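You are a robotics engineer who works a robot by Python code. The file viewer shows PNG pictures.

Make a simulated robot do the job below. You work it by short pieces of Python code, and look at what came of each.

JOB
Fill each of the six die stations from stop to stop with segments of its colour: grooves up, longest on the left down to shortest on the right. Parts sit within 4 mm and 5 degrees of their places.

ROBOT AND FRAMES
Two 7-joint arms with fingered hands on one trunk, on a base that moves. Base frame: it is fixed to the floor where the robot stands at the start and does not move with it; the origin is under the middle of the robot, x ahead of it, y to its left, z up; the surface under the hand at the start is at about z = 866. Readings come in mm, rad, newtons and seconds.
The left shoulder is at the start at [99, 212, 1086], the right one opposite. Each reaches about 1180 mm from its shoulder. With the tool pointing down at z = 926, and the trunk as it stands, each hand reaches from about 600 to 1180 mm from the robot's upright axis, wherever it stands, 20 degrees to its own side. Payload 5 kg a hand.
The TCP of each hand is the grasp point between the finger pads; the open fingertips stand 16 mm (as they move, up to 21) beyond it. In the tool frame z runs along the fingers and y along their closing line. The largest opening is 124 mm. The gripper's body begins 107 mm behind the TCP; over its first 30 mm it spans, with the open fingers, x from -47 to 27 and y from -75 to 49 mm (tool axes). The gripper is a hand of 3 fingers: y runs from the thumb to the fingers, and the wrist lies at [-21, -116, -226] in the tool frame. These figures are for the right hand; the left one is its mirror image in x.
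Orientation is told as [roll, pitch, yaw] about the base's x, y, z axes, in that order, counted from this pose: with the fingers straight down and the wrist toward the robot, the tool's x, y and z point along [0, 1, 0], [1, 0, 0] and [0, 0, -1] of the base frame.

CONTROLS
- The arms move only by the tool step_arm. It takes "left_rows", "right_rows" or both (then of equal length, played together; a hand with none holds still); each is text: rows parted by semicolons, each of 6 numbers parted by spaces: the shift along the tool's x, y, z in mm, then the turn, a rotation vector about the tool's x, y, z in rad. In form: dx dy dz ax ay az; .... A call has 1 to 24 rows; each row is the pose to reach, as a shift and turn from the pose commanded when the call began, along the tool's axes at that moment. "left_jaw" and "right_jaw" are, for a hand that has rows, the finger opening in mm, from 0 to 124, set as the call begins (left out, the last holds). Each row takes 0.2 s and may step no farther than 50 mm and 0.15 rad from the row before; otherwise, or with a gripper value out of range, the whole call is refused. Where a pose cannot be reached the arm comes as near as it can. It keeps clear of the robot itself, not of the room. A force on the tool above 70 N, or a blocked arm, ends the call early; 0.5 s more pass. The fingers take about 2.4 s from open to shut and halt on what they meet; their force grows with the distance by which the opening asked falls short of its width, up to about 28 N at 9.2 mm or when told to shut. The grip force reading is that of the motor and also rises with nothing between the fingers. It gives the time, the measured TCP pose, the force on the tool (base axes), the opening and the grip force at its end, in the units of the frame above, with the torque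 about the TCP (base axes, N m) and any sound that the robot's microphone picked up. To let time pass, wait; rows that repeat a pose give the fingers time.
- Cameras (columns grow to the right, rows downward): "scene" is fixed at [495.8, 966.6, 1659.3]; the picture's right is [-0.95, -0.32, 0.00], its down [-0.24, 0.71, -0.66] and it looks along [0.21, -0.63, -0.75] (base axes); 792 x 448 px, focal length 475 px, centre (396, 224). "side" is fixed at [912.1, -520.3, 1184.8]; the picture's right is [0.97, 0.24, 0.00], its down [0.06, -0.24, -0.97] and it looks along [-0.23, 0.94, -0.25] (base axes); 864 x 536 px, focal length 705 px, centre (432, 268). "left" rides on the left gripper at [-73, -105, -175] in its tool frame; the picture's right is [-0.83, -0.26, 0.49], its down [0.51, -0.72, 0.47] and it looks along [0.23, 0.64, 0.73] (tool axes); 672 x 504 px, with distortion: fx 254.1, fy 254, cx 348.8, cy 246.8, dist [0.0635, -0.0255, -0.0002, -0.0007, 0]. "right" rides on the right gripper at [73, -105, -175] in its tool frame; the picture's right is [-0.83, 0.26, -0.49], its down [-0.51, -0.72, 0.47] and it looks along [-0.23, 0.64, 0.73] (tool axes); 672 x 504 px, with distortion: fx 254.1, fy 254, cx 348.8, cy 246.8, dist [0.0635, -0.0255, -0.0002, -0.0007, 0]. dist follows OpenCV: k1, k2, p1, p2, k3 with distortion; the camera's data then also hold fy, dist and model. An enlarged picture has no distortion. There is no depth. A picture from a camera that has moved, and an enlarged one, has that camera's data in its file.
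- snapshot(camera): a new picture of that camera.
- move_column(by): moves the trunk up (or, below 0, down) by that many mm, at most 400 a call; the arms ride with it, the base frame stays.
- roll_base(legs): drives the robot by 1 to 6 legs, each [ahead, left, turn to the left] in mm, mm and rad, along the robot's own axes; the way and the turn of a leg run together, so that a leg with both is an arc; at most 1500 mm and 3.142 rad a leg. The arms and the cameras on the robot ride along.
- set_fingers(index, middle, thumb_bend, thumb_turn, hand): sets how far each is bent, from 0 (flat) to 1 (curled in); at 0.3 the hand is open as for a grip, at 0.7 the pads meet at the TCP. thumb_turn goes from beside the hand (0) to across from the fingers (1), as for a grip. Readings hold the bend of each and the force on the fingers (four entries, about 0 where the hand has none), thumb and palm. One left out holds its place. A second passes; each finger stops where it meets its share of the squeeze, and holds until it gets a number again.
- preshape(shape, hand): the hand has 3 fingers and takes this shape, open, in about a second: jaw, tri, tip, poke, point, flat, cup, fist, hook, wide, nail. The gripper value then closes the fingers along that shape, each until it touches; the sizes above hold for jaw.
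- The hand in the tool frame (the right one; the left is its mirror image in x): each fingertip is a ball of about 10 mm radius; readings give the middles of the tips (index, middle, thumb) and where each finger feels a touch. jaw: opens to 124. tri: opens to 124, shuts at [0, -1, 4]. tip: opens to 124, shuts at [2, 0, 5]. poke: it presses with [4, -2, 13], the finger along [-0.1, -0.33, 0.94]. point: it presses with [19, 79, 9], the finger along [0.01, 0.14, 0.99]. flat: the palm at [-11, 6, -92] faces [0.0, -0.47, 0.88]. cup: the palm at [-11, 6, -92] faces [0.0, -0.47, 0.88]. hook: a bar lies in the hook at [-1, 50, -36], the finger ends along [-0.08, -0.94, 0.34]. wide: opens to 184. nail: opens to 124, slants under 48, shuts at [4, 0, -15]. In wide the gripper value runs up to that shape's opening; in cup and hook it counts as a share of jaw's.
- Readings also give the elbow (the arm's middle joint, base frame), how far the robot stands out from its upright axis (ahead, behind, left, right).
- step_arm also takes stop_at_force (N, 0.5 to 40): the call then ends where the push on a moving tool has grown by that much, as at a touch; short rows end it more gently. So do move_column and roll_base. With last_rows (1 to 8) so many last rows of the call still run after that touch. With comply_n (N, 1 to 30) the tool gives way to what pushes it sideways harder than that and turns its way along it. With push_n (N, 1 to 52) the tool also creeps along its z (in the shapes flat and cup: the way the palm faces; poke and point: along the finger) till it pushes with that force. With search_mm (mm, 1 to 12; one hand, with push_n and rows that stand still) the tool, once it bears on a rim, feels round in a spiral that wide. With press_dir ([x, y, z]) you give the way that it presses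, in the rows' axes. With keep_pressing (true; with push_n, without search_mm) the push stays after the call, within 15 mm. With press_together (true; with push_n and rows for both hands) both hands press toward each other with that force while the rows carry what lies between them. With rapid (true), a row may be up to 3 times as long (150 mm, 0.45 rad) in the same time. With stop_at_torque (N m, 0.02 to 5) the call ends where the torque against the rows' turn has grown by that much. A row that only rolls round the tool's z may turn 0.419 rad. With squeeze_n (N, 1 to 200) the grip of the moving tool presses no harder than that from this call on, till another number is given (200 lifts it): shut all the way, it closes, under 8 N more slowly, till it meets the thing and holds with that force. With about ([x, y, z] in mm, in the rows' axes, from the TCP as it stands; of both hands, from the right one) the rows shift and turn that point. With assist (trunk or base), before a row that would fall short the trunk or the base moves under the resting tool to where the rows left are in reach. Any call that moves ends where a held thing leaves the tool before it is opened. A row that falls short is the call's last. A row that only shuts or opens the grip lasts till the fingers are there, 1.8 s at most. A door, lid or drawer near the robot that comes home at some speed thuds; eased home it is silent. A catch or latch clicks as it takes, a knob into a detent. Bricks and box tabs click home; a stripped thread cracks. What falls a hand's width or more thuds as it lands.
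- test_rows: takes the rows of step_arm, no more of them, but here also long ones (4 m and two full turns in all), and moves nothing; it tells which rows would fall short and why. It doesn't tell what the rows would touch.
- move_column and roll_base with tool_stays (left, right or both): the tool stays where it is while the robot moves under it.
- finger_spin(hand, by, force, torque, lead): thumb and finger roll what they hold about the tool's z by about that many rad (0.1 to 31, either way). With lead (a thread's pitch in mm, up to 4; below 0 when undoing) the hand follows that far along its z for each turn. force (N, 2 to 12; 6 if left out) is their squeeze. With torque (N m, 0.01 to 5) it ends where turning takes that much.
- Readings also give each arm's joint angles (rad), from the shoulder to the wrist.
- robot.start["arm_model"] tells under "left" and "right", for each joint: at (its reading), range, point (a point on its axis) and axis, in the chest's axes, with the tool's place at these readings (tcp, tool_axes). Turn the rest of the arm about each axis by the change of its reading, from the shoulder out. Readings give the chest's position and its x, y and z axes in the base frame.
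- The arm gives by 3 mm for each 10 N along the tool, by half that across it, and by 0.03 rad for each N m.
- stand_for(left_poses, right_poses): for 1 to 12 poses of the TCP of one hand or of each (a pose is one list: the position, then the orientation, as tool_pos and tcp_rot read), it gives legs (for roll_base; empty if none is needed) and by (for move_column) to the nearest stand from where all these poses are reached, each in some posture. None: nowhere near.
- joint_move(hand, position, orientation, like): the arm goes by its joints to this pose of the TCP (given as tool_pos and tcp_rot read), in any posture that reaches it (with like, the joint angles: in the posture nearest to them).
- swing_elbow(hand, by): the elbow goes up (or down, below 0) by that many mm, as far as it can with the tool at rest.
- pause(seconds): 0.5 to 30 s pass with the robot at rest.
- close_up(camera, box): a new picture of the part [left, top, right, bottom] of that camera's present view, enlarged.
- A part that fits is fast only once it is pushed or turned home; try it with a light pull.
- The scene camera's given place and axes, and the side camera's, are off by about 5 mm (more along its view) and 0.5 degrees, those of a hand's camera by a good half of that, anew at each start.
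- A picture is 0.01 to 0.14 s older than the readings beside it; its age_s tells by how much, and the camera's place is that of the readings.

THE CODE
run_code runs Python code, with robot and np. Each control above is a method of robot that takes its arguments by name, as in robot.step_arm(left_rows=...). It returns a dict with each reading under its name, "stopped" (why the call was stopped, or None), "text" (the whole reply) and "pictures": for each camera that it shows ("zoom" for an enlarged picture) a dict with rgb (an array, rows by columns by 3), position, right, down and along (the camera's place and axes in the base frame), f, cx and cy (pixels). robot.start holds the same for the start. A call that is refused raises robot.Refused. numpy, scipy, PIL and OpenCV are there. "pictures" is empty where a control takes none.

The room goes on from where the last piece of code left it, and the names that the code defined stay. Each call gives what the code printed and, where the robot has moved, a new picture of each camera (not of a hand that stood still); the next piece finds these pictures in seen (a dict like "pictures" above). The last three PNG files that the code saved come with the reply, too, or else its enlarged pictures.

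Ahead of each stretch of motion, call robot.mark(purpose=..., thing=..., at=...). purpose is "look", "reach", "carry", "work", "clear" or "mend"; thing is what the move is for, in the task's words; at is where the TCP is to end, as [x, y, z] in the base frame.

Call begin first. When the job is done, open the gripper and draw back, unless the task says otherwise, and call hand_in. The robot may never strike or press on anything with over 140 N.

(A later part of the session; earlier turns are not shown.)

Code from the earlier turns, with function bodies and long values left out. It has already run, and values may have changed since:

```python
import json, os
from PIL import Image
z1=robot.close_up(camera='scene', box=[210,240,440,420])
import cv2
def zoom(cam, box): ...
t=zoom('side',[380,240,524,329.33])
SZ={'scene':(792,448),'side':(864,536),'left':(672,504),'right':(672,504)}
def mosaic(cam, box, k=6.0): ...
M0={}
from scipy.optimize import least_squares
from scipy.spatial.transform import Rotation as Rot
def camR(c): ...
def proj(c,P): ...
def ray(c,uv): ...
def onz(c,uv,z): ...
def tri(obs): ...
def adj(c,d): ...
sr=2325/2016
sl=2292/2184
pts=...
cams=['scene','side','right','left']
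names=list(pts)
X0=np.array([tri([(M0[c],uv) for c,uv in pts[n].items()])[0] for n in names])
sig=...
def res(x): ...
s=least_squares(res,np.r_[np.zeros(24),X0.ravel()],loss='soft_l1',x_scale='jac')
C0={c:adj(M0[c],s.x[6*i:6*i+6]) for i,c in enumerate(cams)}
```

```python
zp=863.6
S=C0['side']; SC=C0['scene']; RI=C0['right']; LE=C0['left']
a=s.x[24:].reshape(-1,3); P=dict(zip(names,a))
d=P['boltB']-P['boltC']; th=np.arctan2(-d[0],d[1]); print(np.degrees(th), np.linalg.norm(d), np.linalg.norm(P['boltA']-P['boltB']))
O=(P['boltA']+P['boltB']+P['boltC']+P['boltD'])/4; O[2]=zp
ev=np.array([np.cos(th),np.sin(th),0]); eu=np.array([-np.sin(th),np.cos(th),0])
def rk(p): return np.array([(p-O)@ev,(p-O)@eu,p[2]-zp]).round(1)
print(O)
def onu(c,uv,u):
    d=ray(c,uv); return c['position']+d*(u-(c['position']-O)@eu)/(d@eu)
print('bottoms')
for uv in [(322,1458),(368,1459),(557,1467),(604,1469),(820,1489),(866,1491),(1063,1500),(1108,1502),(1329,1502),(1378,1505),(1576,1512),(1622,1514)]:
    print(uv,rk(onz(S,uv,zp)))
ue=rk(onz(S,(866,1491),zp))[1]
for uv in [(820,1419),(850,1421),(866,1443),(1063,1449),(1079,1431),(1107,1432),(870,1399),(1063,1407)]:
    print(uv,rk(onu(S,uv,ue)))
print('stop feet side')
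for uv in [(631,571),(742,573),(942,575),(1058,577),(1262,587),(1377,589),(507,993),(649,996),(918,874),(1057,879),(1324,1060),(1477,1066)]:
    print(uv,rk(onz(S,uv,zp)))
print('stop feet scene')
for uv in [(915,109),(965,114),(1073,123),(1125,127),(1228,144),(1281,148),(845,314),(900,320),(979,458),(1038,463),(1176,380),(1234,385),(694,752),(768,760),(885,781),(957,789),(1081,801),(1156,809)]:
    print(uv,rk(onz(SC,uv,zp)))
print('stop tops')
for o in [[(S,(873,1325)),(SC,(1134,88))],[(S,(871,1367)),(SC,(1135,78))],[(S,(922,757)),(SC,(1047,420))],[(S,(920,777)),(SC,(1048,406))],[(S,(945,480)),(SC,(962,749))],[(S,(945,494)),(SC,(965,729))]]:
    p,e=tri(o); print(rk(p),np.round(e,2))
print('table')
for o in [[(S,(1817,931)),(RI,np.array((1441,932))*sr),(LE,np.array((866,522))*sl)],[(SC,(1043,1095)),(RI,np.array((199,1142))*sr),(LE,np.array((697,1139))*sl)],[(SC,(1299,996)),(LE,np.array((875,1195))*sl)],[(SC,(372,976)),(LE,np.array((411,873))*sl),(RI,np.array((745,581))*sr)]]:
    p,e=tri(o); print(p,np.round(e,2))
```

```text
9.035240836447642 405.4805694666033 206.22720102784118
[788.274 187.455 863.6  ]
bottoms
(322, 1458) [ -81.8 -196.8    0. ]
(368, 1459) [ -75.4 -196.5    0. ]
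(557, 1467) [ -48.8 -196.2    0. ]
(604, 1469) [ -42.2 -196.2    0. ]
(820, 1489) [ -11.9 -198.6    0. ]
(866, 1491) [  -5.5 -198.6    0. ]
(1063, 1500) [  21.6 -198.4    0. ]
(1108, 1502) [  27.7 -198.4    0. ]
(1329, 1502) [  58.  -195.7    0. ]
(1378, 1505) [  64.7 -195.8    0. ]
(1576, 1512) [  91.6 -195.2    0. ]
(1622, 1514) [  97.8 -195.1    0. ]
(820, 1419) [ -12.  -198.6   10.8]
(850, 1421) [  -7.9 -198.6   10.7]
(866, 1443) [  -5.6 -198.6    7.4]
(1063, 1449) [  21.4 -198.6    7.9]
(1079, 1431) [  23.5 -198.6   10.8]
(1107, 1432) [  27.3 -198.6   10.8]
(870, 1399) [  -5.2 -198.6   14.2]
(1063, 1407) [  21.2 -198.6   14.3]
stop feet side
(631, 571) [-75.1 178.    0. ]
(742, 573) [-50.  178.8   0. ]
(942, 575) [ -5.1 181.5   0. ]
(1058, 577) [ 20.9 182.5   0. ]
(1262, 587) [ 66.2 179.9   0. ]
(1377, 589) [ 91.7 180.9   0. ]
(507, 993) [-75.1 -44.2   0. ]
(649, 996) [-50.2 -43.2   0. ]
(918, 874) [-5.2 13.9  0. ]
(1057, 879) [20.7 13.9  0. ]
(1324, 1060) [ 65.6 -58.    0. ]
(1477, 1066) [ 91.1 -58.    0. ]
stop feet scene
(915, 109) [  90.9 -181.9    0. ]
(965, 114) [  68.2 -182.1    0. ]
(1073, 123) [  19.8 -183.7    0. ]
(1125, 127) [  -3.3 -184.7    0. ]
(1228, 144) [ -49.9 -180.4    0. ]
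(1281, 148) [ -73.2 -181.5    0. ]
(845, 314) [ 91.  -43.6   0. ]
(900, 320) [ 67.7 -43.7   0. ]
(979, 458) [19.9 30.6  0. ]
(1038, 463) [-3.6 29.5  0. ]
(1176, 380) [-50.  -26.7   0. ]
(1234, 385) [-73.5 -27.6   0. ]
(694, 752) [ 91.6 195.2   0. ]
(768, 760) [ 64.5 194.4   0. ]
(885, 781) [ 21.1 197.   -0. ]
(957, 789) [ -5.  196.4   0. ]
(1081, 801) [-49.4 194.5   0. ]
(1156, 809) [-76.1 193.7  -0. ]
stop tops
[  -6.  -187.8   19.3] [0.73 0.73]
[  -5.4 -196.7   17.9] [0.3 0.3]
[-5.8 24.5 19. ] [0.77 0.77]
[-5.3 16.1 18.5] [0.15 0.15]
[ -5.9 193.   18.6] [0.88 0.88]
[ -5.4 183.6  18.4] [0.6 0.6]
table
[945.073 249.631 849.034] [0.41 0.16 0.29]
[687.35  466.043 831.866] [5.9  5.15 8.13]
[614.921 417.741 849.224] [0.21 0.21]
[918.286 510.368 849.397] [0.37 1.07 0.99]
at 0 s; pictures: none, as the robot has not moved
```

```python
from scipy.ndimage import map_coordinates, gaussian_filter
tops={
'B45':[(544,378),(610,371),(618,449),(549,457)],'G40':[(509,568),(563,593),(491,662),(437,636)],
'G20':[(434,695),(499,709),(474,754),(408,738)],'R45':[(321,784),(392,793),(346,897),(274,886)],
'R50':[(686,808),(685,867),(536,880),(538,820)],'G35':[(347,986),(363,1047),(253,1080),(240,1018)],
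'B80':[(469,1013),(527,963),(702,1097),(644,1149)],'G80':[(840,910),(884,859),(1084,966),(1041,1019)],
'B20':[(1225,871),(1303,870),(1306,917),(1226,918)],'R100':[(1253,998),(1326,1024),(1204,1277),(1127,1247)],
'B70':[(831,1161),(906,1130),(1003,1309),(924,1343)],'R30':[(469,1163),(511,1212),(425,1267),(384,1216)],
'G45':[(131,1210),(212,1220),(159,1354),(75,1341)],'B35':[(218,1454),(210,1539),(83,1552),(93,1466)],
'R70':[(390,1348),(475,1353),(424,1581),(334,1576)],'G100':[(603,1333),(688,1346),(591,1675),(500,1659)],
'B30':[(818,1450),(797,1535),(695,1518),(716,1434)],'B60':[(884,1530),(940,1464),(1109,1586),(1055,1655)],
'G25':[(1227,1347),(1259,1422),(1179,1449),(1148,1374)],'R25':[(1261,1548),(1256,1635),(1168,1630),(1173,1542)],
'R20':[(671,1651),(764,1659),(751,1730),(657,1722)]}
LEN={n:float(n[1:]) for n in tops}
part0={}
for n,t in tops.items():
    Q=np.array([onz(SC,uv,893.7) for uv in t])[:,:2]
    w=(Q[1]-Q[0]+Q[2]-Q[3])/2; l=(Q[3]-Q[0]+Q[2]-Q[1])/2
    wv=np.array([l[1],-l[0]]); wv*=np.sign(wv@w); wv=wv+w
    yaw=np.arctan2(wv[1],wv[0]); yaw=(yaw+np.pi/2)%np.pi-np.pi/2
    part0[n]=np.r_[Q.mean(0),yaw]
    print(n,Q.mean(0).round(1),'yaw',round(np.degrees(yaw),1),'w',np.linalg.norm(w).round(1),'l',np.linalg.norm(l).round(1))
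```

```text
B45 [945.3 275. ] yaw 28.4 w 25.8 l 44.3
G40 [927.2 379.5] yaw -13.1 w 24.6 l 39.6
G20 [919.3 431.3] yaw 2.4 w 24.8 l 20.9
R45 [934.2 490. ] yaw 8.6 w 25.2 l 44.6
R50 [844.8 462. ] yaw -65.6 w 25.4 l 49.6
G35 [906.1 562.8] yaw -50.5 w 25.2 l 34.5
B80 [817.  541.7] yaw 68.8 w 25.0 l 79.9
G80 [719.7 461.2] yaw 75.6 w 24.9 l 80.0
B20 [630.4 412.5] yaw 19.0 w 26.2 l 19.4
R100 [614.7 504.5] yaw -5.7 w 25.1 l 99.6
B70 [694.4 568.8] yaw 45.2 w 25.3 l 69.4
R30 [831.3 607.5] yaw -31.5 w 23.1 l 29.7
G45 [906.5 656.3] yaw 10.2 w 25.7 l 44.8
B35 [867.6 717.5] yaw -65.0 w 25.8 l 34.9
R70 [805.2 683.6] yaw 15.2 w 25.2 l 69.7
G100 [749.1 676.1] yaw 8.9 w 25.7 l 99.5
B30 [708.  658.3] yaw -80.7 w 25.8 l 29.7
B60 [636.1 657.4] yaw 71.7 w 24.6 l 60.2
G25 [595.8 592.8] yaw -51.4 w 25.2 l 24.7
R25 [575.8 646.6] yaw -75.7 w 25.2 l 24.3
R20 [696.3 717. ] yaw 13.3 w 25.5 l 19.5
at 0 s; pictures: none, as the robot has not moved
```

```python
src=r'''
import numpy as np, cv2
from scipy.optimize import least_squares
from scipy.spatial.transform import Rotation as Rot
from scipy.ndimage import map_coordinates, gaussian_filter
def Rz(a): 
    c,s=np.cos(a),np.sin(a); return np.array([[c,-s,0],[s,c,0],[0,0,1.]])
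GV={'R':8,'G':12,'B':16}
def part_edges(n,W,H,dL=0.0):
    # local: x across, y along, z up from the bottom
    L=float(n[1:])-dL; w=W/2; l=L/2; E=[]; g=GV[n[0]]/2+1.0
    for sx in (-1,1):
        E.append(([sx*w,-l+1,H],[sx*w,l-1,H]))
        for sy in (-1,1):
            E.append(([sx*w,sy*l,3],[sx*w,sy*l,H-1]))
            if w-g>2.5: E.append(([sx*(w-.7),sy*l,H],[sx*(g+.7),sy*l,H]))
    return np.array(E,float)
def occluded(o,P,boxes,eps=0.45):
    occ=np.zeros(len(P),bool)
    for c,R,h in boxes:
        oo=(o-c)@R; D=(P-c)@R-oo; hh=np.maximum(h-eps,0.01)
        with np.errstate(divide='ignore',invalid='ignore'):
            t1=(-hh-oo)/D; t2=(hh-oo)/D
        tn=np.minimum(t1,t2).max(1); tf=np.maximum(t1,t2).min(1)
        occ|=(tn<tf)&(tn<1)&(tf>0)
    return occ
def smooth(c,s=0.8):
    if '_sm' not in c:
        im=np.sqrt(c['rgb'].astype(np.float32)+4)*12
        c['_sm']=np.stack([gaussian_filter(im[...,k],s) for k in range(3)],-1)
        c['_ok']=cv2.erode((c['rgb'].sum(2)>0).astype(np.uint8),np.ones((9,9),np.uint8))>0
    return c['_sm']
def find_edges(c,uv,nrm,rng,thr=3.0):
    im=smooth(c); h,w=im.shape[:2]
    t=np.arange(-rng-3,rng+3.01,0.5); tg=np.stack([-nrm[:,1],nrm[:,0]],1)
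    prof=0
    for k in (-2,0,2):
        X=uv[:,None,:]+t[None,:,None]*nrm[:,None,:]+k*tg[:,None,:]-0.5
        prof=prof+np.stack([map_coordinates(im[...,j],[X[...,1],X[...,0]],order=1,mode='nearest') for j in range(3)],-1)/3
    g=np.linalg.norm(prof[:,4:]-prof[:,:-4],axis=2)/2; tt=t[2:-2]
    gw=g*np.exp(-0.5*(tt/(rng*0.9))**2)*(np.abs(tt)<=rng)
    i=gw.argmax(1); pk=g[np.arange(len(g)),i]
    win=np.abs(tt[None]-tt[i][:,None])<=2.5
    ww=np.maximum(g-0.3*pk[:,None],0)*win
    off=(ww*tt).sum(1)/(ww.sum(1)+1e-9)
    ok=(pk>thr)&(uv[:,0]>6)&(uv[:,1]>6)&(uv[:,0]<w-6)&(uv[:,1]<h-6)&(np.abs(tt[i])<rng)
    ii=np.clip(uv.astype(int),0,[w-1,h-1]); ok&=c['_ok'][ii[:,1],ii[:,0]]
    return off,ok,pk
'''
open('vis.py','w').write(src); exec(src)
ROW={'R':-1,'G':0,'B':1}
rack0=dict(ox=788.3,oy=187.5,th=th,zp=863.6,vg=8.0,pitch=70.,wi=13.5,wt=15.8,wo=19.7,hr=10.8,hs=18.4,tt=4.6,ws=13.0,zf=0.2,ts=7.2,
 R0=186.,R1=-35.5,R2=-188.5,G0=189.,G1=21.5,G2=-191.5,B0=187.5,B1=-51.,B2=-188.8)
def rack_edges(r):
    E=[];K=[]
    for k,i in ROW.items():
        v=r['vg']+i*r['pitch']
        for sx in (-1,1):
            for ww in (r['wt'],r['wo']):
                E.append(([v+sx*ww,-175,r['hr']],[v+sx*ww,175,r['hr']])); K.append('rail')
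        for j in range(3):
            u=r[k+str(j)]
            for sy in (-1,1):
                E.append(([v-11,u+sy*r['tt'],r['hs']],[v+11,u+sy*r['tt'],r['hs']])); K.append('stoptop')
                if not((j==0 and sy==1) or (j==2 and sy==-1)):
                    E.append(([v-10,u+sy*r['ts'],r['zf']],[v+10,u+sy*r['ts'],r['zf']])); K.append('foot')
            for sx in (-1,1):
                E.append(([v+sx*r['ws'],u-3.5,r['hs']],[v+sx*r['ws'],u+3.5,r['hs']])); K.append('stopside')
    E=np.array(E,float)
    return E@Rz(r['th']).T+[r['ox'],r['oy'],r['zp']],K
def rack_boxes(r):
    B=[];R=Rz(r['th']);o=np.array([r['ox'],r['oy'],r['zp']])
    for k,i in ROW.items():
        v=r['vg']+i*r['pitch']
        for sx in (-1,1):
            B.append((o+R@[v+sx*(r['wt']+r['wo'])/2,0,r['hr']/2],R,np.array([(r['wo']-r['wt'])/2,197,r['hr']/2])))
            B.append((o+R@[v+sx*(r['wi']+r['wo'])/2,0,3.7],R,np.array([(r['wo']-r['wi'])/2,197,3.7])))
        for j in range(3):
            B.append((o+R@[v,r[k+str(j)],r['hs']/2],R,np.array([r['ws'],r['tt'],r['hs']/2])))
            B.append((o+R@[v,r[k+str(j)],7.1],R,np.array([r['ws'],r['ts'],7.1])))
    B.append((o+[0,0,-7.5],R,np.array([112,212,7.5])))
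    return B
PN=list(tops); RK=list(rack0)
def unpack(x):
    D=x[:24].reshape(4,6); W,H,dL,z0=x[24:28]; r=dict(zip(RK,x[28:28+len(RK)])); pp=x[28+len(RK):28+len(RK)+63].reshape(-1,3); X=x[28+len(RK)+63:].reshape(-1,3)
    return D,W,H,dL,z0,r,pp,X
def alledges(x):
    D,W,H,dL,z0,r,pp,X=unpack(x)
    E=[part_edges(n,W,H,dL)@Rz(p[2]).T+[p[0],p[1],z0] for n,p in zip(PN,pp)]
    return np.concatenate(E+[rack_edges(r)[0]])
def allboxes(x):
    D,W,H,dL,z0,r,pp,X=unpack(x)
    return [(np.array([p[0],p[1],z0+H/2]),Rz(p[2]),np.array([W/2,LEN[n]/2,H/2])) for n,p in zip(PN,pp)]+rack_boxes(r)
masks={'left':[(0,880),(260,1080),(390,1280),(370,1380),(270,1450),(340,1788),(0,1788)],'right':[(2325,1040),(2110,1230),(2120,1400),(2180,1600),(1860,2110),(2325,2110)]}
from matplotlib.path import Path
```

```text
Traceback (most recent call last):
  File "code7", line 96, in <module>
    from matplotlib.path import Path
ModuleNotFoundError: No module named 'matplotlib'
at 0 s; pictures: none, as the robot has not moved
```

```python
def inpoly(poly,uv):
    p=np.array(poly,np.float32); return np.array([cv2.pointPolygonTest(p,(float(a),float(b)),False)>=0 for a,b in uv])
lab=[n for n in names if n[0] in 'lb']
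x=np.r_[s.x[:24],25.3,45,0.2,848.7,[rack0[k] for k in RK],np.concatenate([part0[n] for n in PN]),np.concatenate([P[n] for n in lab])]
x_init=x.copy()
E0=alledges(x); ei=[];tt_=[]
for i,e in enumerate(E0):
    L=np.linalg.norm(e[1]-e[0]); m=int(np.clip(L/5,2,30))
    for t in (np.arange(m)+.5)/m: ei.append(i); tt_.append(t)
ei=np.array(ei); tt_=np.array(tt_)[:,None]
def samples(x):
    E=alledges(x); return E[ei,0]*(1-tt_)+E[ei,1]*tt_, E[ei,1]-E[ei,0]
for rng in (7,5,4,3):
    Ps,Ds=samples(x); B=allboxes(x); obs={}
    for i,c in enumerate(cams):
        C=adj(M0[c],x[6*i:6*i+6]); uv=proj(C,Ps); d=proj(C,Ps+Ds/np.linalg.norm(Ds,axis=1)[:,None])-uv
        dl=np.linalg.norm(d,axis=1); d/=dl[:,None]; nr=np.stack([-d[:,1],d[:,0]],1)
        off,ok,pk=find_edges(M0[c],uv,nr,rng); ok&=~occluded(C['position'],Ps,B)&(dl>0.5)
        if c in masks: ok&=~inpoly(masks[c],uv)
        obs[c]=(np.where(ok)[0],(uv+off[:,None]*nr)[ok],nr[ok])
    def res2(x):
        Ps,_=samples(x); r=[]; D,W,H,dL,z0,rr,pp,X=unpack(x)
        for i,c in enumerate(cams):
            C=adj(M0[c],x[6*i:6*i+6]); idx,q,nr=obs[c]
            r.append(((proj(C,Ps[idx])-q)*nr).sum(1)/1.2); r.append(x[6*i:6*i+6]/sig[c])
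            for n,Pn in zip(lab,X):
                if c in pts[n]: r.append((proj(C,Pn)[0]-pts[n][c])/1.5)
        r.append([(rr['vg']-8)/0.01,(rr['G0']+rr['G2']+2.5)/0.01,(rr['zf']-0.2)/0.1,(rr['pitch']-70)/0.05])
        r.append((x[24:]-x_init[24:])/20)
        return np.concatenate(r)
    s2=least_squares(res2,x,loss='soft_l1',x_scale='jac',max_nfev=12); x=s2.x
    print(rng,{c:len(obs[c][0]) for c in cams},np.median(np.abs(s2.fun))*1.2)
D,W,H,dL,z0,rack,pp,X=unpack(x)
print(D); print(W,H,dL,z0); print({k:round(float(v),3) for k,v in rack.items()})
for n,p in zip(PN,pp): print(n,p[:2].round(1),round(np.degrees(p[2]),1))
for k in 'RGB': print(k,rack[k+'0']-rack[k+'1']-2*rack['ts'],rack[k+'1']-rack[k+'2']-2*rack['ts'])
def draw(C,E,B=None,col=(255,255,0),im=None):
    im=C['rgb'].copy() if im is None else im
    for e in E:
        m=max(2,int(np.linalg.norm(e[1]-e[0])/2)); Q=np.linspace(e[0],e[1],m)
        uv=proj(C,Q); vis=~occluded(C['position'],Q,B) if B else np.ones(m,bool)
        for q in uv[vis]:
            if abs(q[0])<1e4 and abs(q[1])<1e4: cv2.circle(im,(int((q[0]-.5)*16),int((q[1]-.5)*16)),14,col,-1,cv2.LINE_AA,4)
    return im
C1={c:adj(M0[c],D[i]) for i,c in enumerate(cams)}
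Image.fromarray(draw(C1['side'],alledges(x),allboxes(x))).save('ov.png')
```

```text
7 {'scene': 1526, 'side': 1353, 'right': 913, 'left': 1096} 0.43836381399159036
5 {'scene': 1524, 'side': 1358, 'right': 934, 'left': 1111} 0.4277415033462609
4 {'scene': 1499, 'side': 1299, 'right': 913, 'left': 1091} 0.4277287887293353
3 {'scene': 1516, 'side': 1358, 'right': 931, 'left': 1107} 0.4133891167336273
[[ 6.106  2.802 -5.761  0.003  0.008 -0.003]
 [ 2.313 -2.681 -3.064 -0.001  0.003  0.003]
 [-1.994  2.814  0.745  0.003  0.004 -0.001]
 [ 0.49  -4.036  1.107 -0.001  0.     0.001]]
25.981607788619694 45.36894203286119 0.4488732953798055 846.5770423172917
{'ox': 786.832, 'oy': 188.383, 'th': 0.156, 'zp': 862.131, 'vg': 8.0, 'pitch': 69.976, 'wi': 13.5, 'wt': 15.721, 'wo': 19.787, 'hr': 11.254, 'hs': 18.198, 'tt': 5.714, 'ws': 13.394, 'zf': 0.2, 'ts': 8.036, 'R0': 186.471, 'R1': -36.299, 'R2': -189.056, 'G0': 189.035, 'G1': 21.038, 'G2': -191.535, 'B0': 186.614, 'B1': -51.254, 'B2': -189.032}
B45 [944.4 275.5] 28.6
G40 [926.2 380.5] -12.2
G20 [918.6 431.5] 0.9
R45 [933.2 490.8] 8.5
R50 [844.  462.5] -66.0
G35 [905.  563.6] -49.2
B80 [816.3 542.1] 68.7
G80 [718.9 461.2] 76.0
B20 [629.2 412.2] 19.3
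R100 [613.6 504.5] -5.3
B70 [693.4 569. ] 45.4
R30 [829.8 608.9] -31.9
G45 [905.5 657.5] 10.3
B35 [867.  718.3] -65.3
R70 [804.6 684.3] 15.0
G100 [748.2 676.9] 9.0
B30 [707.4 658.9] -80.9
B60 [635.4 657.7] 71.9
G25 [594.8 593.1] -51.0
R25 [574.8 647.1] -75.5
R20 [695.4 717.7] 13.0
R 206.69850142978748 136.68492498741057
G 151.9241025443022 196.5010213581797
B 221.79643431191874 121.7059713843236
at 0 s; pictures: none, as the robot has not moved
```

View /workdir/runs/start0/ov.png

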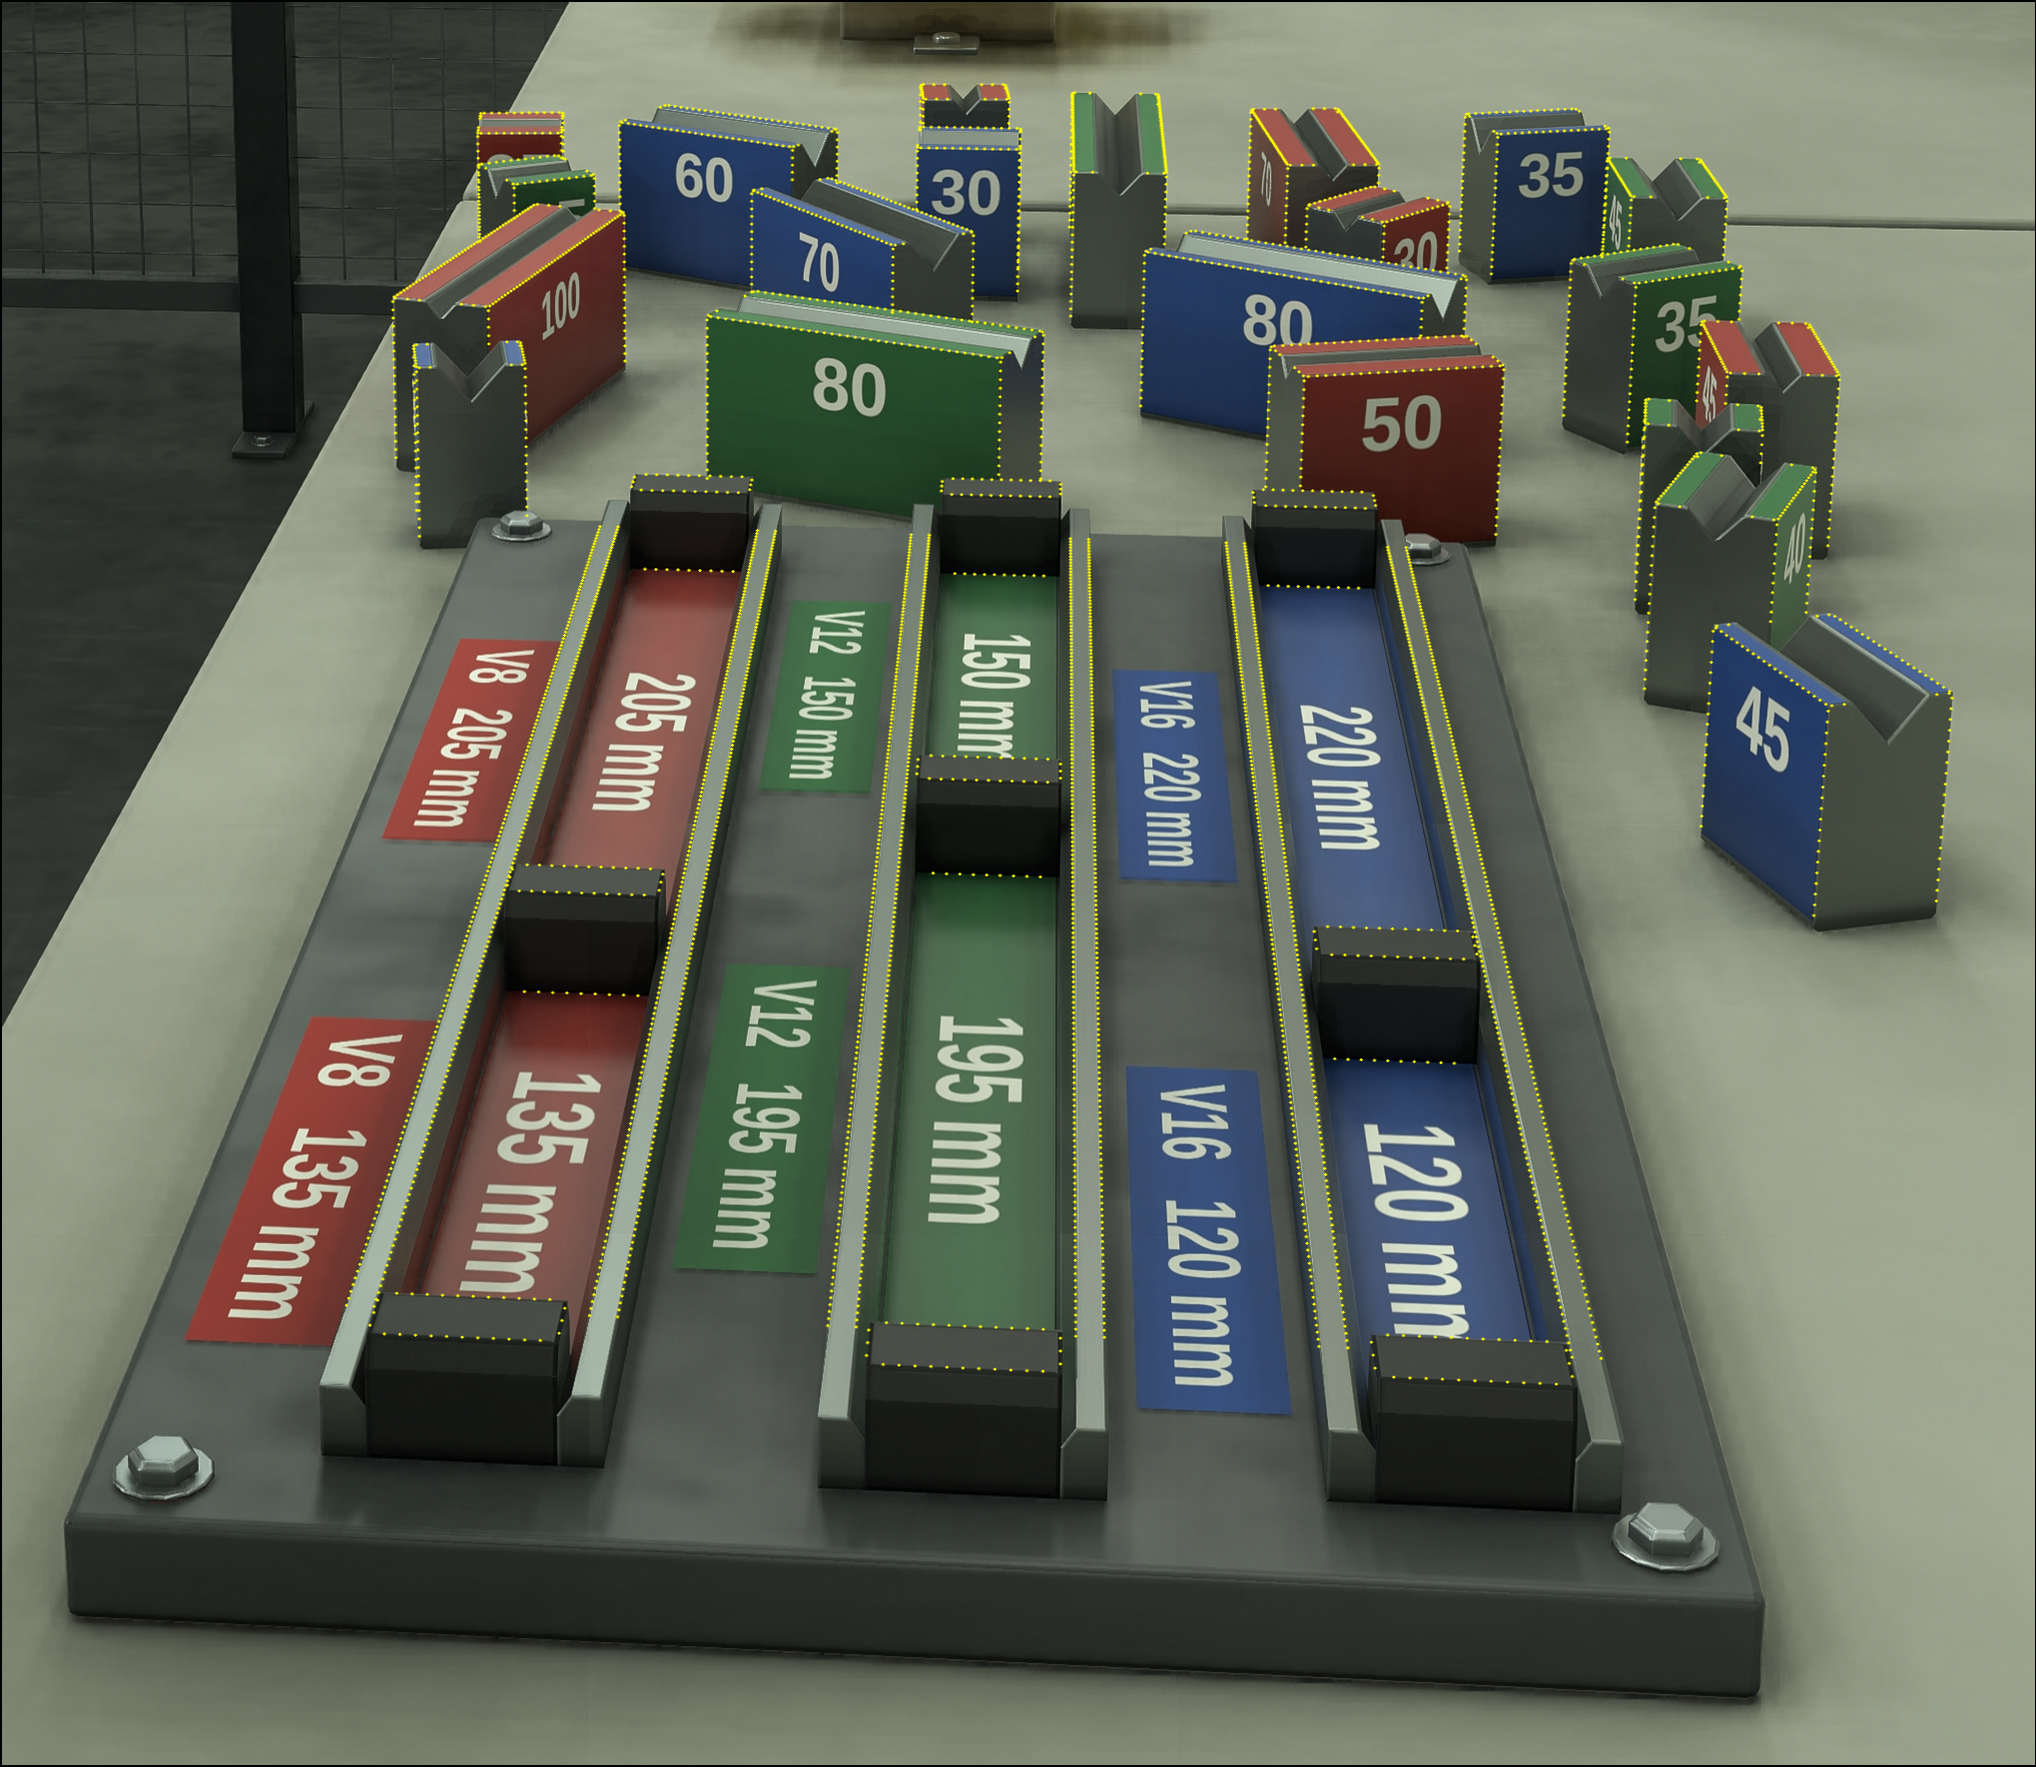

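```python
R0=np.array([[0,1,0],[1,0,0],[0,0,-1.]]).T
def Rtool(rpy): return Rot.from_euler('xyz',rpy).as_matrix()@R0
def rpy_of(R): return Rot.from_matrix(R@R0.T).as_euler('xyz')
ST=robot.start
def pose(h,r=None):
    r=r or ST; return np.array(r[h+'_tool_pos'],float),Rtool(r[h+'_tcp_rot'])
def rows_for(p0,Rc,poses):
    out=[]
    for p,R in poses:
        d=Rc.T@(np.array(p)-p0); a=Rot.from_matrix(Rc.T@R).as_rotvec()
        out.append(' '.join(f'{v:.2f}' for v in d)+' '+' '.join(f'{v:.4f}' for v in a))
    return '; '.join(out)
p0,Rc=pose('left')
parts={n:p.copy() for n,p in zip(PN,pp)}
t=robot.test_rows(left_rows=rows_for(p0,Rc,[([816,542,1000],Rtool([0,0,1.2])),([816,542,880],Rtool([0,0,1.2]))]))
print(t)
for n,p in parts.items():
    o=[]
    for yw in (p[2]-np.pi,p[2],p[2]+np.pi):
        if abs(yw-0.3)>2.2: continue
        t=robot.test_rows(left_rows=rows_for(p0,Rc,[([p[0],p[1],1000],Rtool([0,0,yw/2])),([p[0],p[1],960],Rtool([0,0,yw])),([p[0],p[1],878],Rtool([0,0,yw]))]))
        o.append((round(np.degrees(yw)),t['text'][:200].replace('\n',' | ')))
    print(n,o)
```

```text
{'stopped': None, 'text': 'every row is in reach\nleft fingertips at the last pose, as now bent (base frame): [[850.0, 605.0, 875.0], [827.0, 614.0, 874.0], [790.0, 475.0, 877.0]]', 'every row is in reach': '', 'left fingertips at the last pose, as now bent (base frame)': [[850.0, 605.0, 875.0], [827.0, 614.0, 874.0], [790.0, 475.0, 877.0]], 'pictures': {}}
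B45 [(29, 'every row is in reach | left fingertips at the last pose, as now bent (base frame): [[1011.0, 302.0, 873.0], [999.0, 324.0, 872.0], [881.0, 241.0, 875.0]]')]
G40 [(-12, 'every row is in reach | left fingertips at the last pose, as now bent (base frame): [[993.0, 357.0, 873.0], [999.0, 381.0, 872.0], [856.0, 396.0, 875.0]]')]
G20 [(1, 'every row is in reach | left fingertips at the last pose, as now bent (base frame): [[990.0, 424.0, 873.0], [989.0, 449.0, 872.0], [846.0, 431.0, 875.0]]')]
R45 [(9, 'every row is in reach | left fingertips at the last pose, as now bent (base frame): [[1005.0, 493.0, 873.0], [1001.0, 517.0, 872.0], [862.0, 480.0, 875.0]]')]
R50 [(-66, 'every row is in reach | left fingertips at the last pose, as now bent (base frame): [[864.0, 394.0, 873.0], [887.0, 404.0, 872.0], [814.0, 529.0, 875.0]]'), (114, 'every row is in reach | left fingertips at the last pose, as now bent (base frame): [[823.0, 531.0, 873.0], [800.0, 521.0, 872.0], [873.0, 397.0, 875.0]]')]
G35 [(-49, 'every row is in reach | left fingertips at the last pose, as now bent (base frame): [[944.0, 504.0, 873.0], [963.0, 520.0, 872.0], [858.0, 618.0, 875.0]]'), (131, 'left hand would fall short: row 2, 3 (row 2: joint 2, 6 at its end (1 is at the shoulder); short by 3.0 mm and 0.087 rad; another posture of the arm reaches the last pose; with assist the robot looks ')]
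B80 [(69, 'every row is in reach | left fingertips at the last pose, as now bent (base frame): [[850.0, 605.0, 873.0], [827.0, 614.0, 872.0], [790.0, 475.0, 875.0]]')]
G80 [(-104, 'every row is in reach | left fingertips at the last pose, as now bent (base frame): [[693.0, 395.0, 873.0], [717.0, 389.0, 872.0], [736.0, 531.0, 875.0]]'), (76, 'every row is in reach | left fingertips at the last pose, as now bent (base frame): [[745.0, 528.0, 873.0], [720.0, 534.0, 872.0], [701.0, 392.0, 875.0]]')]
B20 [(19, 'every row is in reach | left fingertips at the last pose, as now bent (base frame): [[699.0, 427.0, 873.0], [691.0, 451.0, 872.0], [561.0, 389.0, 875.0]]')]
R100 [(-5, 'every row is in reach | left fingertips at the last pose, as now bent (base frame): [[683.0, 489.0, 873.0], [685.0, 514.0, 872.0], [542.0, 511.0, 875.0]]')]
B70 [(45, 'every row is in reach | left fingertips at the last pose, as now bent (base frame): [[749.0, 613.0, 873.0], [732.0, 631.0, 872.0], [643.0, 518.0, 875.0]]')]
R30 [(-32, 'every row is in reach | left fingertips at the last pose, as now bent (base frame): [[885.0, 564.0, 873.0], [898.0, 585.0, 872.0], [768.0, 647.0, 876.0]]')]
G45 [(10, 'every row is in reach | left fingertips at the last pose, as now bent (base frame): [[977.0, 661.0, 874.0], [972.0, 686.0, 873.0], [834.0, 645.0, 875.0]]')]
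B35 [(-65, 'left hand would fall short: row 2, 3 (row 2: the arm is stretched; short by 30.0 mm and 0.436 rad; no clear posture reaches the last pose from here; it does with the base 71.0 mm ahead and 71.0 to the'), (115, 'every row is in reach | left fingertips at the last pose, as now bent (base frame): [[845.0, 787.0, 874.0], [822.0, 776.0, 873.0], [897.0, 653.0, 876.0]]')]
R70 [(15, 'every row is in reach | left fingertips at the last pose, as now bent (base frame): [[875.0, 694.0, 874.0], [869.0, 718.0, 873.0], [735.0, 666.0, 875.0]]')]
G100 [(9, 'every row is in reach | left fingertips at the last pose, as now bent (base frame): [[819.0, 679.0, 874.0], [816.0, 704.0, 873.0], [677.0, 666.0, 875.0]]')]
B30 [(-81, 'every row is in reach | left fingertips at the last pose, as now bent (base frame): [[710.0, 587.0, 873.0], [734.0, 591.0, 872.0], [696.0, 730.0, 876.0]]'), (99, 'every row is in reach | left fingertips at the last pose, as now bent (base frame): [[705.0, 731.0, 874.0], [680.0, 727.0, 873.0], [719.0, 588.0, 875.0]]')]
B60 [(-108, 'every row is in reach | left fingertips at the last pose, as now bent (base frame): [[605.0, 593.0, 873.0], [628.0, 585.0, 872.0], [658.0, 726.0, 876.0]]'), (72, 'every row is in reach | left fingertips at the last pose, as now bent (base frame): [[666.0, 722.0, 874.0], [642.0, 730.0, 873.0], [613.0, 589.0, 875.0]]')]
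G25 [(-51, 'every row is in reach | left fingertips at the last pose, as now bent (base frame): [[632.0, 532.0, 873.0], [652.0, 548.0, 872.0], [549.0, 649.0, 876.0]]'), (129, 'every row is in reach | left fingertips at the last pose, as now bent (base frame): [[557.0, 654.0, 874.0], [538.0, 638.0, 873.0], [640.0, 537.0, 875.0]]')]
R25 [(-75, 'every row is in reach | left fingertips at the last pose, as now bent (base frame): [[584.0, 576.0, 873.0], [608.0, 582.0, 872.0], [556.0, 717.0, 876.0]]'), (105, 'every row is in reach | left fingertips at the last pose, as now bent (base frame): [[565.0, 718.0, 874.0], [541.0, 712.0, 873.0], [593.0, 578.0, 875.0]]')]
R20 [(13, 'every row is in reach | left fingertips at the last pose, as now bent (base frame): [[766.0, 725.0, 874.0], [761.0, 749.0, 873.0], [625.0, 702.0, 876.0]]')]
at 0 s; pictures: scene, side
```

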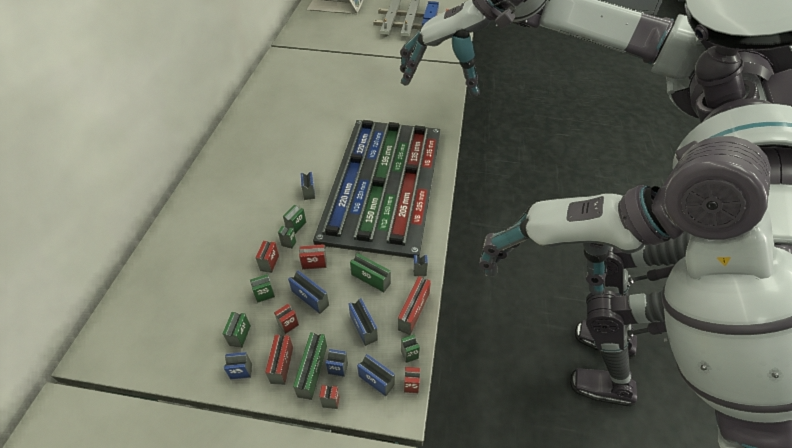

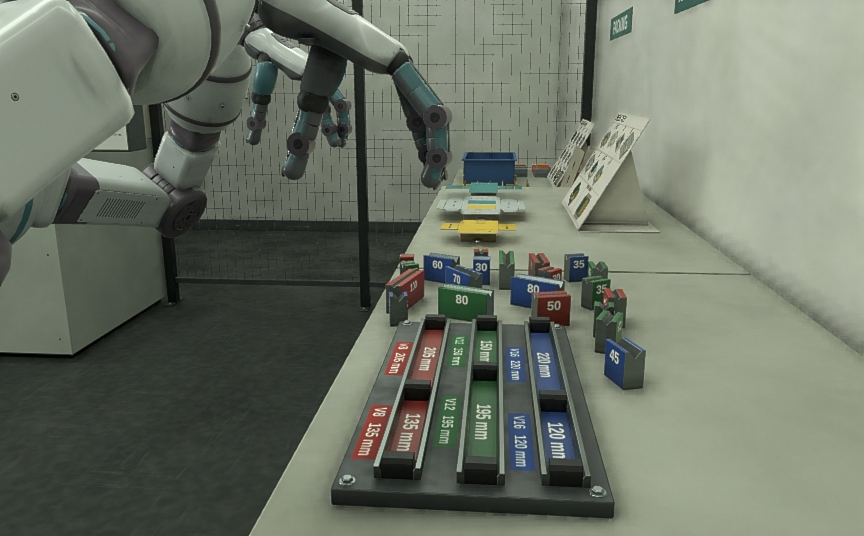

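```python
STN={'B220':('B',0,['B80','B60','B45','B35']),'B120':('B',1,['B70','B30','B20']),
     'G150':('G',0,['G80','G45','G25']),'G195':('G',1,['G100','G40','G35','G20']),
     'R205':('R',0,['R100','R50','R30','R25']),'R135':('R',1,['R70','R45','R20'])}
def r2w(v,u,z=0): return np.array([rack['ox'],rack['oy'],rack['zp']])+Rz(rack['th'])@[v,u,z]
def w2r(p): return (np.array(p)-[rack['ox'],rack['oy'],rack['zp']])@Rz(rack['th'])
def slot(n):
    for k,(c,j,l) in STN.items():
        if n in l:
            u=rack[c+str(j)]-rack['ts']-sum(LEN[m] for m in l[:l.index(n)])-LEN[n]/2
            return rack['vg']+ROW[c]*rack['pitch'],u
from scipy.spatial.transform import Slerp
def flow(way,Ra,Rb,rad=35.,vmax=42.,wmax=0.125,turn=(0.0,1.0),acc=14.,vend=None):
    """smooth rows through the waypoints, corners rounded, turn spread over the part 'turn' of the way"""
    way=[np.array(w,float) for w in way]; Q=[way[0]]
    for i in range(1,len(way)-1):
        a,b,c=way[i-1:i+2]; la,lc=np.linalg.norm(a-b),np.linalg.norm(c-b)
        r_=rad[i-1] if isinstance(rad,(list,tuple)) else (rad,rad)
        ra=min(r_[0],la*(0.95 if i==1 else .5)); rc=min(r_[1],lc*(0.95 if i==len(way)-2 else .5))
        s_,e_=b+(a-b)/la*ra,b+(c-b)/lc*rc
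        Q+=[(1-t)**2*s_+2*t*(1-t)*b+t*t*e_ for t in np.linspace(0,1,25)]
    Q.append(way[-1]); Q=np.array(Q); sl=np.r_[0,np.cumsum(np.linalg.norm(np.diff(Q,axis=0),axis=1))]; Lt=sl[-1]
    ss=np.linspace(0,Lt,800); Pq=np.stack([np.interp(ss,sl,Q[:,k]) for k in range(3)],1)
    t0,t1=turn if turn[1]>0 and turn[1]<=1 else (turn[0]/Lt,1+turn[1]/Lt)
    f=np.clip((ss/Lt-t0)/(t1-t0),0,1); f=0.5*f+0.5*f*f*(3-2*f)
    rv=Rot.from_matrix(Ra.T@Rb).as_rotvec(); ang=np.linalg.norm(rv)
    v=np.minimum(vmax,wmax/np.maximum(np.gradient(f*ang,ss),1e-9))
    v[0]=4; v[-1]=vend or 3; ds=ss[1]
    for i in range(1,len(v)): v[i]=min(v[i],np.sqrt(v[i-1]**2+2*acc*ds))
    for i in range(len(v)-2,-1,-1): v[i]=min(v[i],np.sqrt(v[i+1]**2+2*acc*0.7*ds))
    T=np.r_[0,np.cumsum(ds/((v[1:]+v[:-1])/2))]; n=int(np.ceil(T[-1])); out=[]
    for t in np.arange(1,n+1)*T[-1]/n:
        out.append((np.array([np.interp(t,T,Pq[:,k]) for k in range(3)]),Ra@Rot.from_rotvec(rv*np.interp(t,T,f)).as_matrix()))
    return out
for n in ['B80','B35','B20','G20','R100','R20']:
    p=r2w(*slot(n),36); Rp=Rtool([0,0,rack['th']])
    t=robot.test_rows(left_rows=rows_for(p0,Rc,[([800,500,980],Rp),(p+[0,0,70],Rp),(p,Rp)]))
    print(n,p.round(1),t['text'][:260].replace('\n',' | '))
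pr,Rr=pose('right')
for tgt,yw in [([600,-290,1070],0.55),([620,-290,1060],0.3),([580,-300,1060],0.0)]:
    path=flow([pr,tgt],Rr,Rtool([0,0,yw]))
    print(len(path),robot.test_rows(right_rows=rows_for(pr,Rr,path))['text'])
```

```text
B80 [842.3 337.4 898.1] every row is in reach | left fingertips at the last pose, as now bent (base frame): [[914.0, 340.0, 893.0], [910.0, 364.0, 892.0], [771.0, 326.0, 895.0]]
B35 [867.6 176.9 898.1] left hand would fall short: row 2, 3 (row 2: the arm would meet the other arm; short by 7.0 mm and 0.0 rad; the last pose is in reach with the trunk moved by 50.0 mm; with assist the robot looks for a place from which the rows are in reach) | left fingertips at 
B20 [890.2  33.3 898.1] left hand would fall short: row 2, 3 (row 2: the arm would meet the other arm; short by 155.0 mm and 0.0 rad; another posture of the arm reaches the last pose; with assist the robot looks for a place from which the rows are in reach) | left fingertips at the las
G20 [821.5  19.7 898.1] left hand would fall short: row 2, 3 (row 2: the arm would meet the other arm; short by 168.0 mm and 0.0 rad; another posture of the arm reaches the last pose; with assist the robot looks for a place from which the rows are in reach) | left fingertips at the las
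R100 [705.6 305.6 898.1] every row is in reach | left fingertips at the last pose, as now bent (base frame): [[777.0, 308.0, 893.0], [773.0, 333.0, 892.0], [634.0, 295.0, 895.0]]
R20 [751.9  11.5 898.1] left hand would fall short: row 2, 3 (row 2: the arm would meet the other arm; short by 183.0 mm and 0.0 rad; another posture of the arm reaches the last pose; with assist the robot looks for a place from which the rows are in reach) | left fingertips at the las
14 every row is in reach
right fingertips at the last pose, as now bent (base frame): [[655.0, -245.0, 1067.0], [669.0, -266.0, 1066.0], [538.0, -328.0, 1069.0]]
14 every row is in reach
right fingertips at the last pose, as now bent (base frame): [[685.0, -261.0, 1057.0], [693.0, -284.0, 1056.0], [551.0, -311.0, 1059.0]]
14 every row is in reach
right fingertips at the last pose, as now bent (base frame): [[650.0, -291.0, 1057.0], [651.0, -316.0, 1056.0], [507.0, -300.0, 1059.0]]
at 0 s; pictures: scene, side
```

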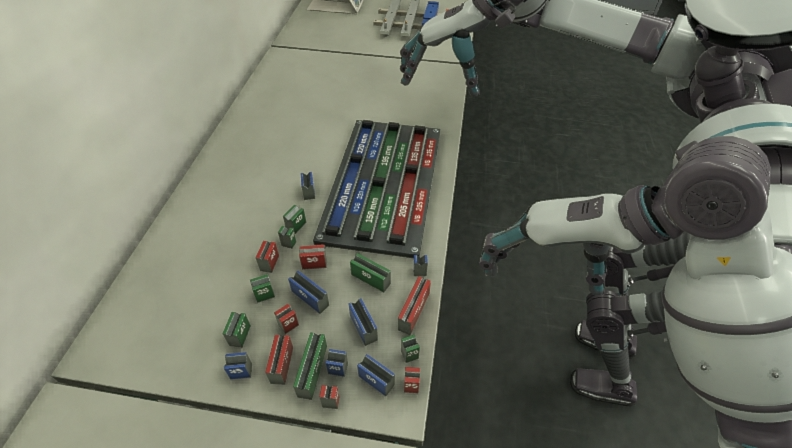

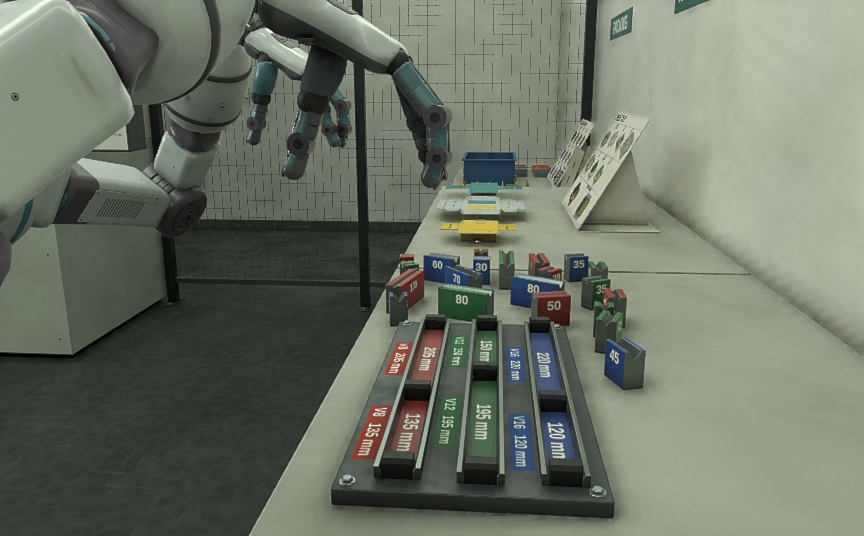

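```python
LOG=[]
def show(r,h='left'):
    print(f"t={r['time_s']} stop={r['stopped']} pos={r[h+'_tool_pos']} rot={np.degrees(r[h+'_tcp_rot']).round(2)} F={r[h+'_ft_force']} T={r[h+'_wrist_torque']} w={r[h+'_grip_width']} gf={r[h+'_grasp_force']} ff={r[h+'_finger forces']}")
    print('   tips',r[h+'_fingertips'],'elbow',r[h+'_elbow'],'q',r[h+'_joint angles'],'chest',r['chest position'], r.get('sound',''))
def pad(path,n): return path+[path[-1]]*(n-len(path))
n='B80'; p=parts[n]; Rg=Rtool([0,0,p[2]])
tgt=np.array([p[0],p[1],937])-Rg[:,0]*2
pl=flow([p0,[tgt[0],tgt[1],1030],tgt],Rc,Rg,rad=[(260,80)],turn=(0,0.9))
prr=flow([pr,[600,-290,1070]],Rr,Rtool([0,0,0.55]))
m=max(len(pl),len(prr)); print(len(pl),len(prr))
a_,b_=rows_for(p0,Rc,pad(pl,m)),rows_for(pr,Rr,pad(prr,m))
t=robot.test_rows(left_rows=a_,right_rows=b_); print(t['text'])
if 'every row is in reach' in t['text']:
    robot.mark(purpose='reach',thing='blue 80 segment',at=[float(v) for v in tgt])
    ST=robot.step_arm(left_rows=a_,right_rows=b_,left_jaw=44)
    print(ST['text']); print(tgt,np.degrees(p[2]))
    CMD=(tgt.copy(),Rg.copy())
```

```text
15 14
every row is in reach
left fingertips at the last pose, as now bent (base frame): [[852.0, 604.0, 932.0], [829.0, 613.0, 931.0], [792.0, 474.0, 934.0]]
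right fingertips at the last pose, as now bent (base frame): [[655.0, -245.0, 1067.0], [669.0, -266.0, 1066.0], [538.0, -328.0, 1069.0]]
time_s: 3.4
left_tool_pos: [819.2, 541.1, 935.9]
left_tcp_rot: [0.006, -0.002, 1.202]
left_ft_force: [-1.2, 0.5, -0.4]
left_wrist_torque: [-0.07, -0.03, -0.02]
left_grip_width: 42.4
left_grasp_force: 0.0
left_shape: jaw
left_bend: [0.56, 0.56, 0.56, 1.0]
left_finger forces: [0.0, 0.0, 0.0, 0.0, 0.1, 0.0]
left_fingertips: [[-7.7, 31.0, 4.6], [15.0, 31.6, 4.7], [-0.1, -32.8, 4.1]]
left_joint angles: [-0.316, 2.168, 0.824, 1.573, 1.262, -1.456, 1.74]
left_elbow: [349.2, 590.6, 1234.6]
right_tool_pos: [600.7, -289.4, 1071.0]
right_tcp_rot: [-0.004, -0.002, 0.546]
right_ft_force: [0.5, 0.9, 0.7]
right_wrist_torque: [-0.01, 0.0, 0.02]
right_grip_width: 124.0
right_grasp_force: 0.0
right_shape: jaw
right_bend: [0.3, 0.3, 0.3, 0.97]
right_finger forces: [0.0, 0.0, 0.1, 0.0, 0.1, 0.0]
right_fingertips: [[8.9, 71.0, 3.8], [-16.1, 71.8, 4.3], [-0.1, -71.8, 2.1]]
right_joint angles: [2.098, 1.302, -0.925, 2.183, 1.641, -1.424, 0.36]
right_elbow: [257.0, -666.3, 1092.7]
left joints allow a turn about the tool's z of: [3.316, -1.745]
right joints allow a turn about the tool's z of: [1.745, -2.618]
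trunk travel left (down, up): [-275.0, 288.0]
robot x, y, heading: [-0.8, 0.2, -0.001]
stands out: [865.0, 297.0, 685.0, 754.0]
chest position: [83.1, 0.7, 1099.4]
chest axes: [[0.8076, 0.0, -0.5897], [0.0, 1.0, 0.0], [0.5897, 0.0, 0.8076]]
[818.114 541.417 937.   ] 68.72518033501191
at 3 s; pictures: scene, right, left, side
```

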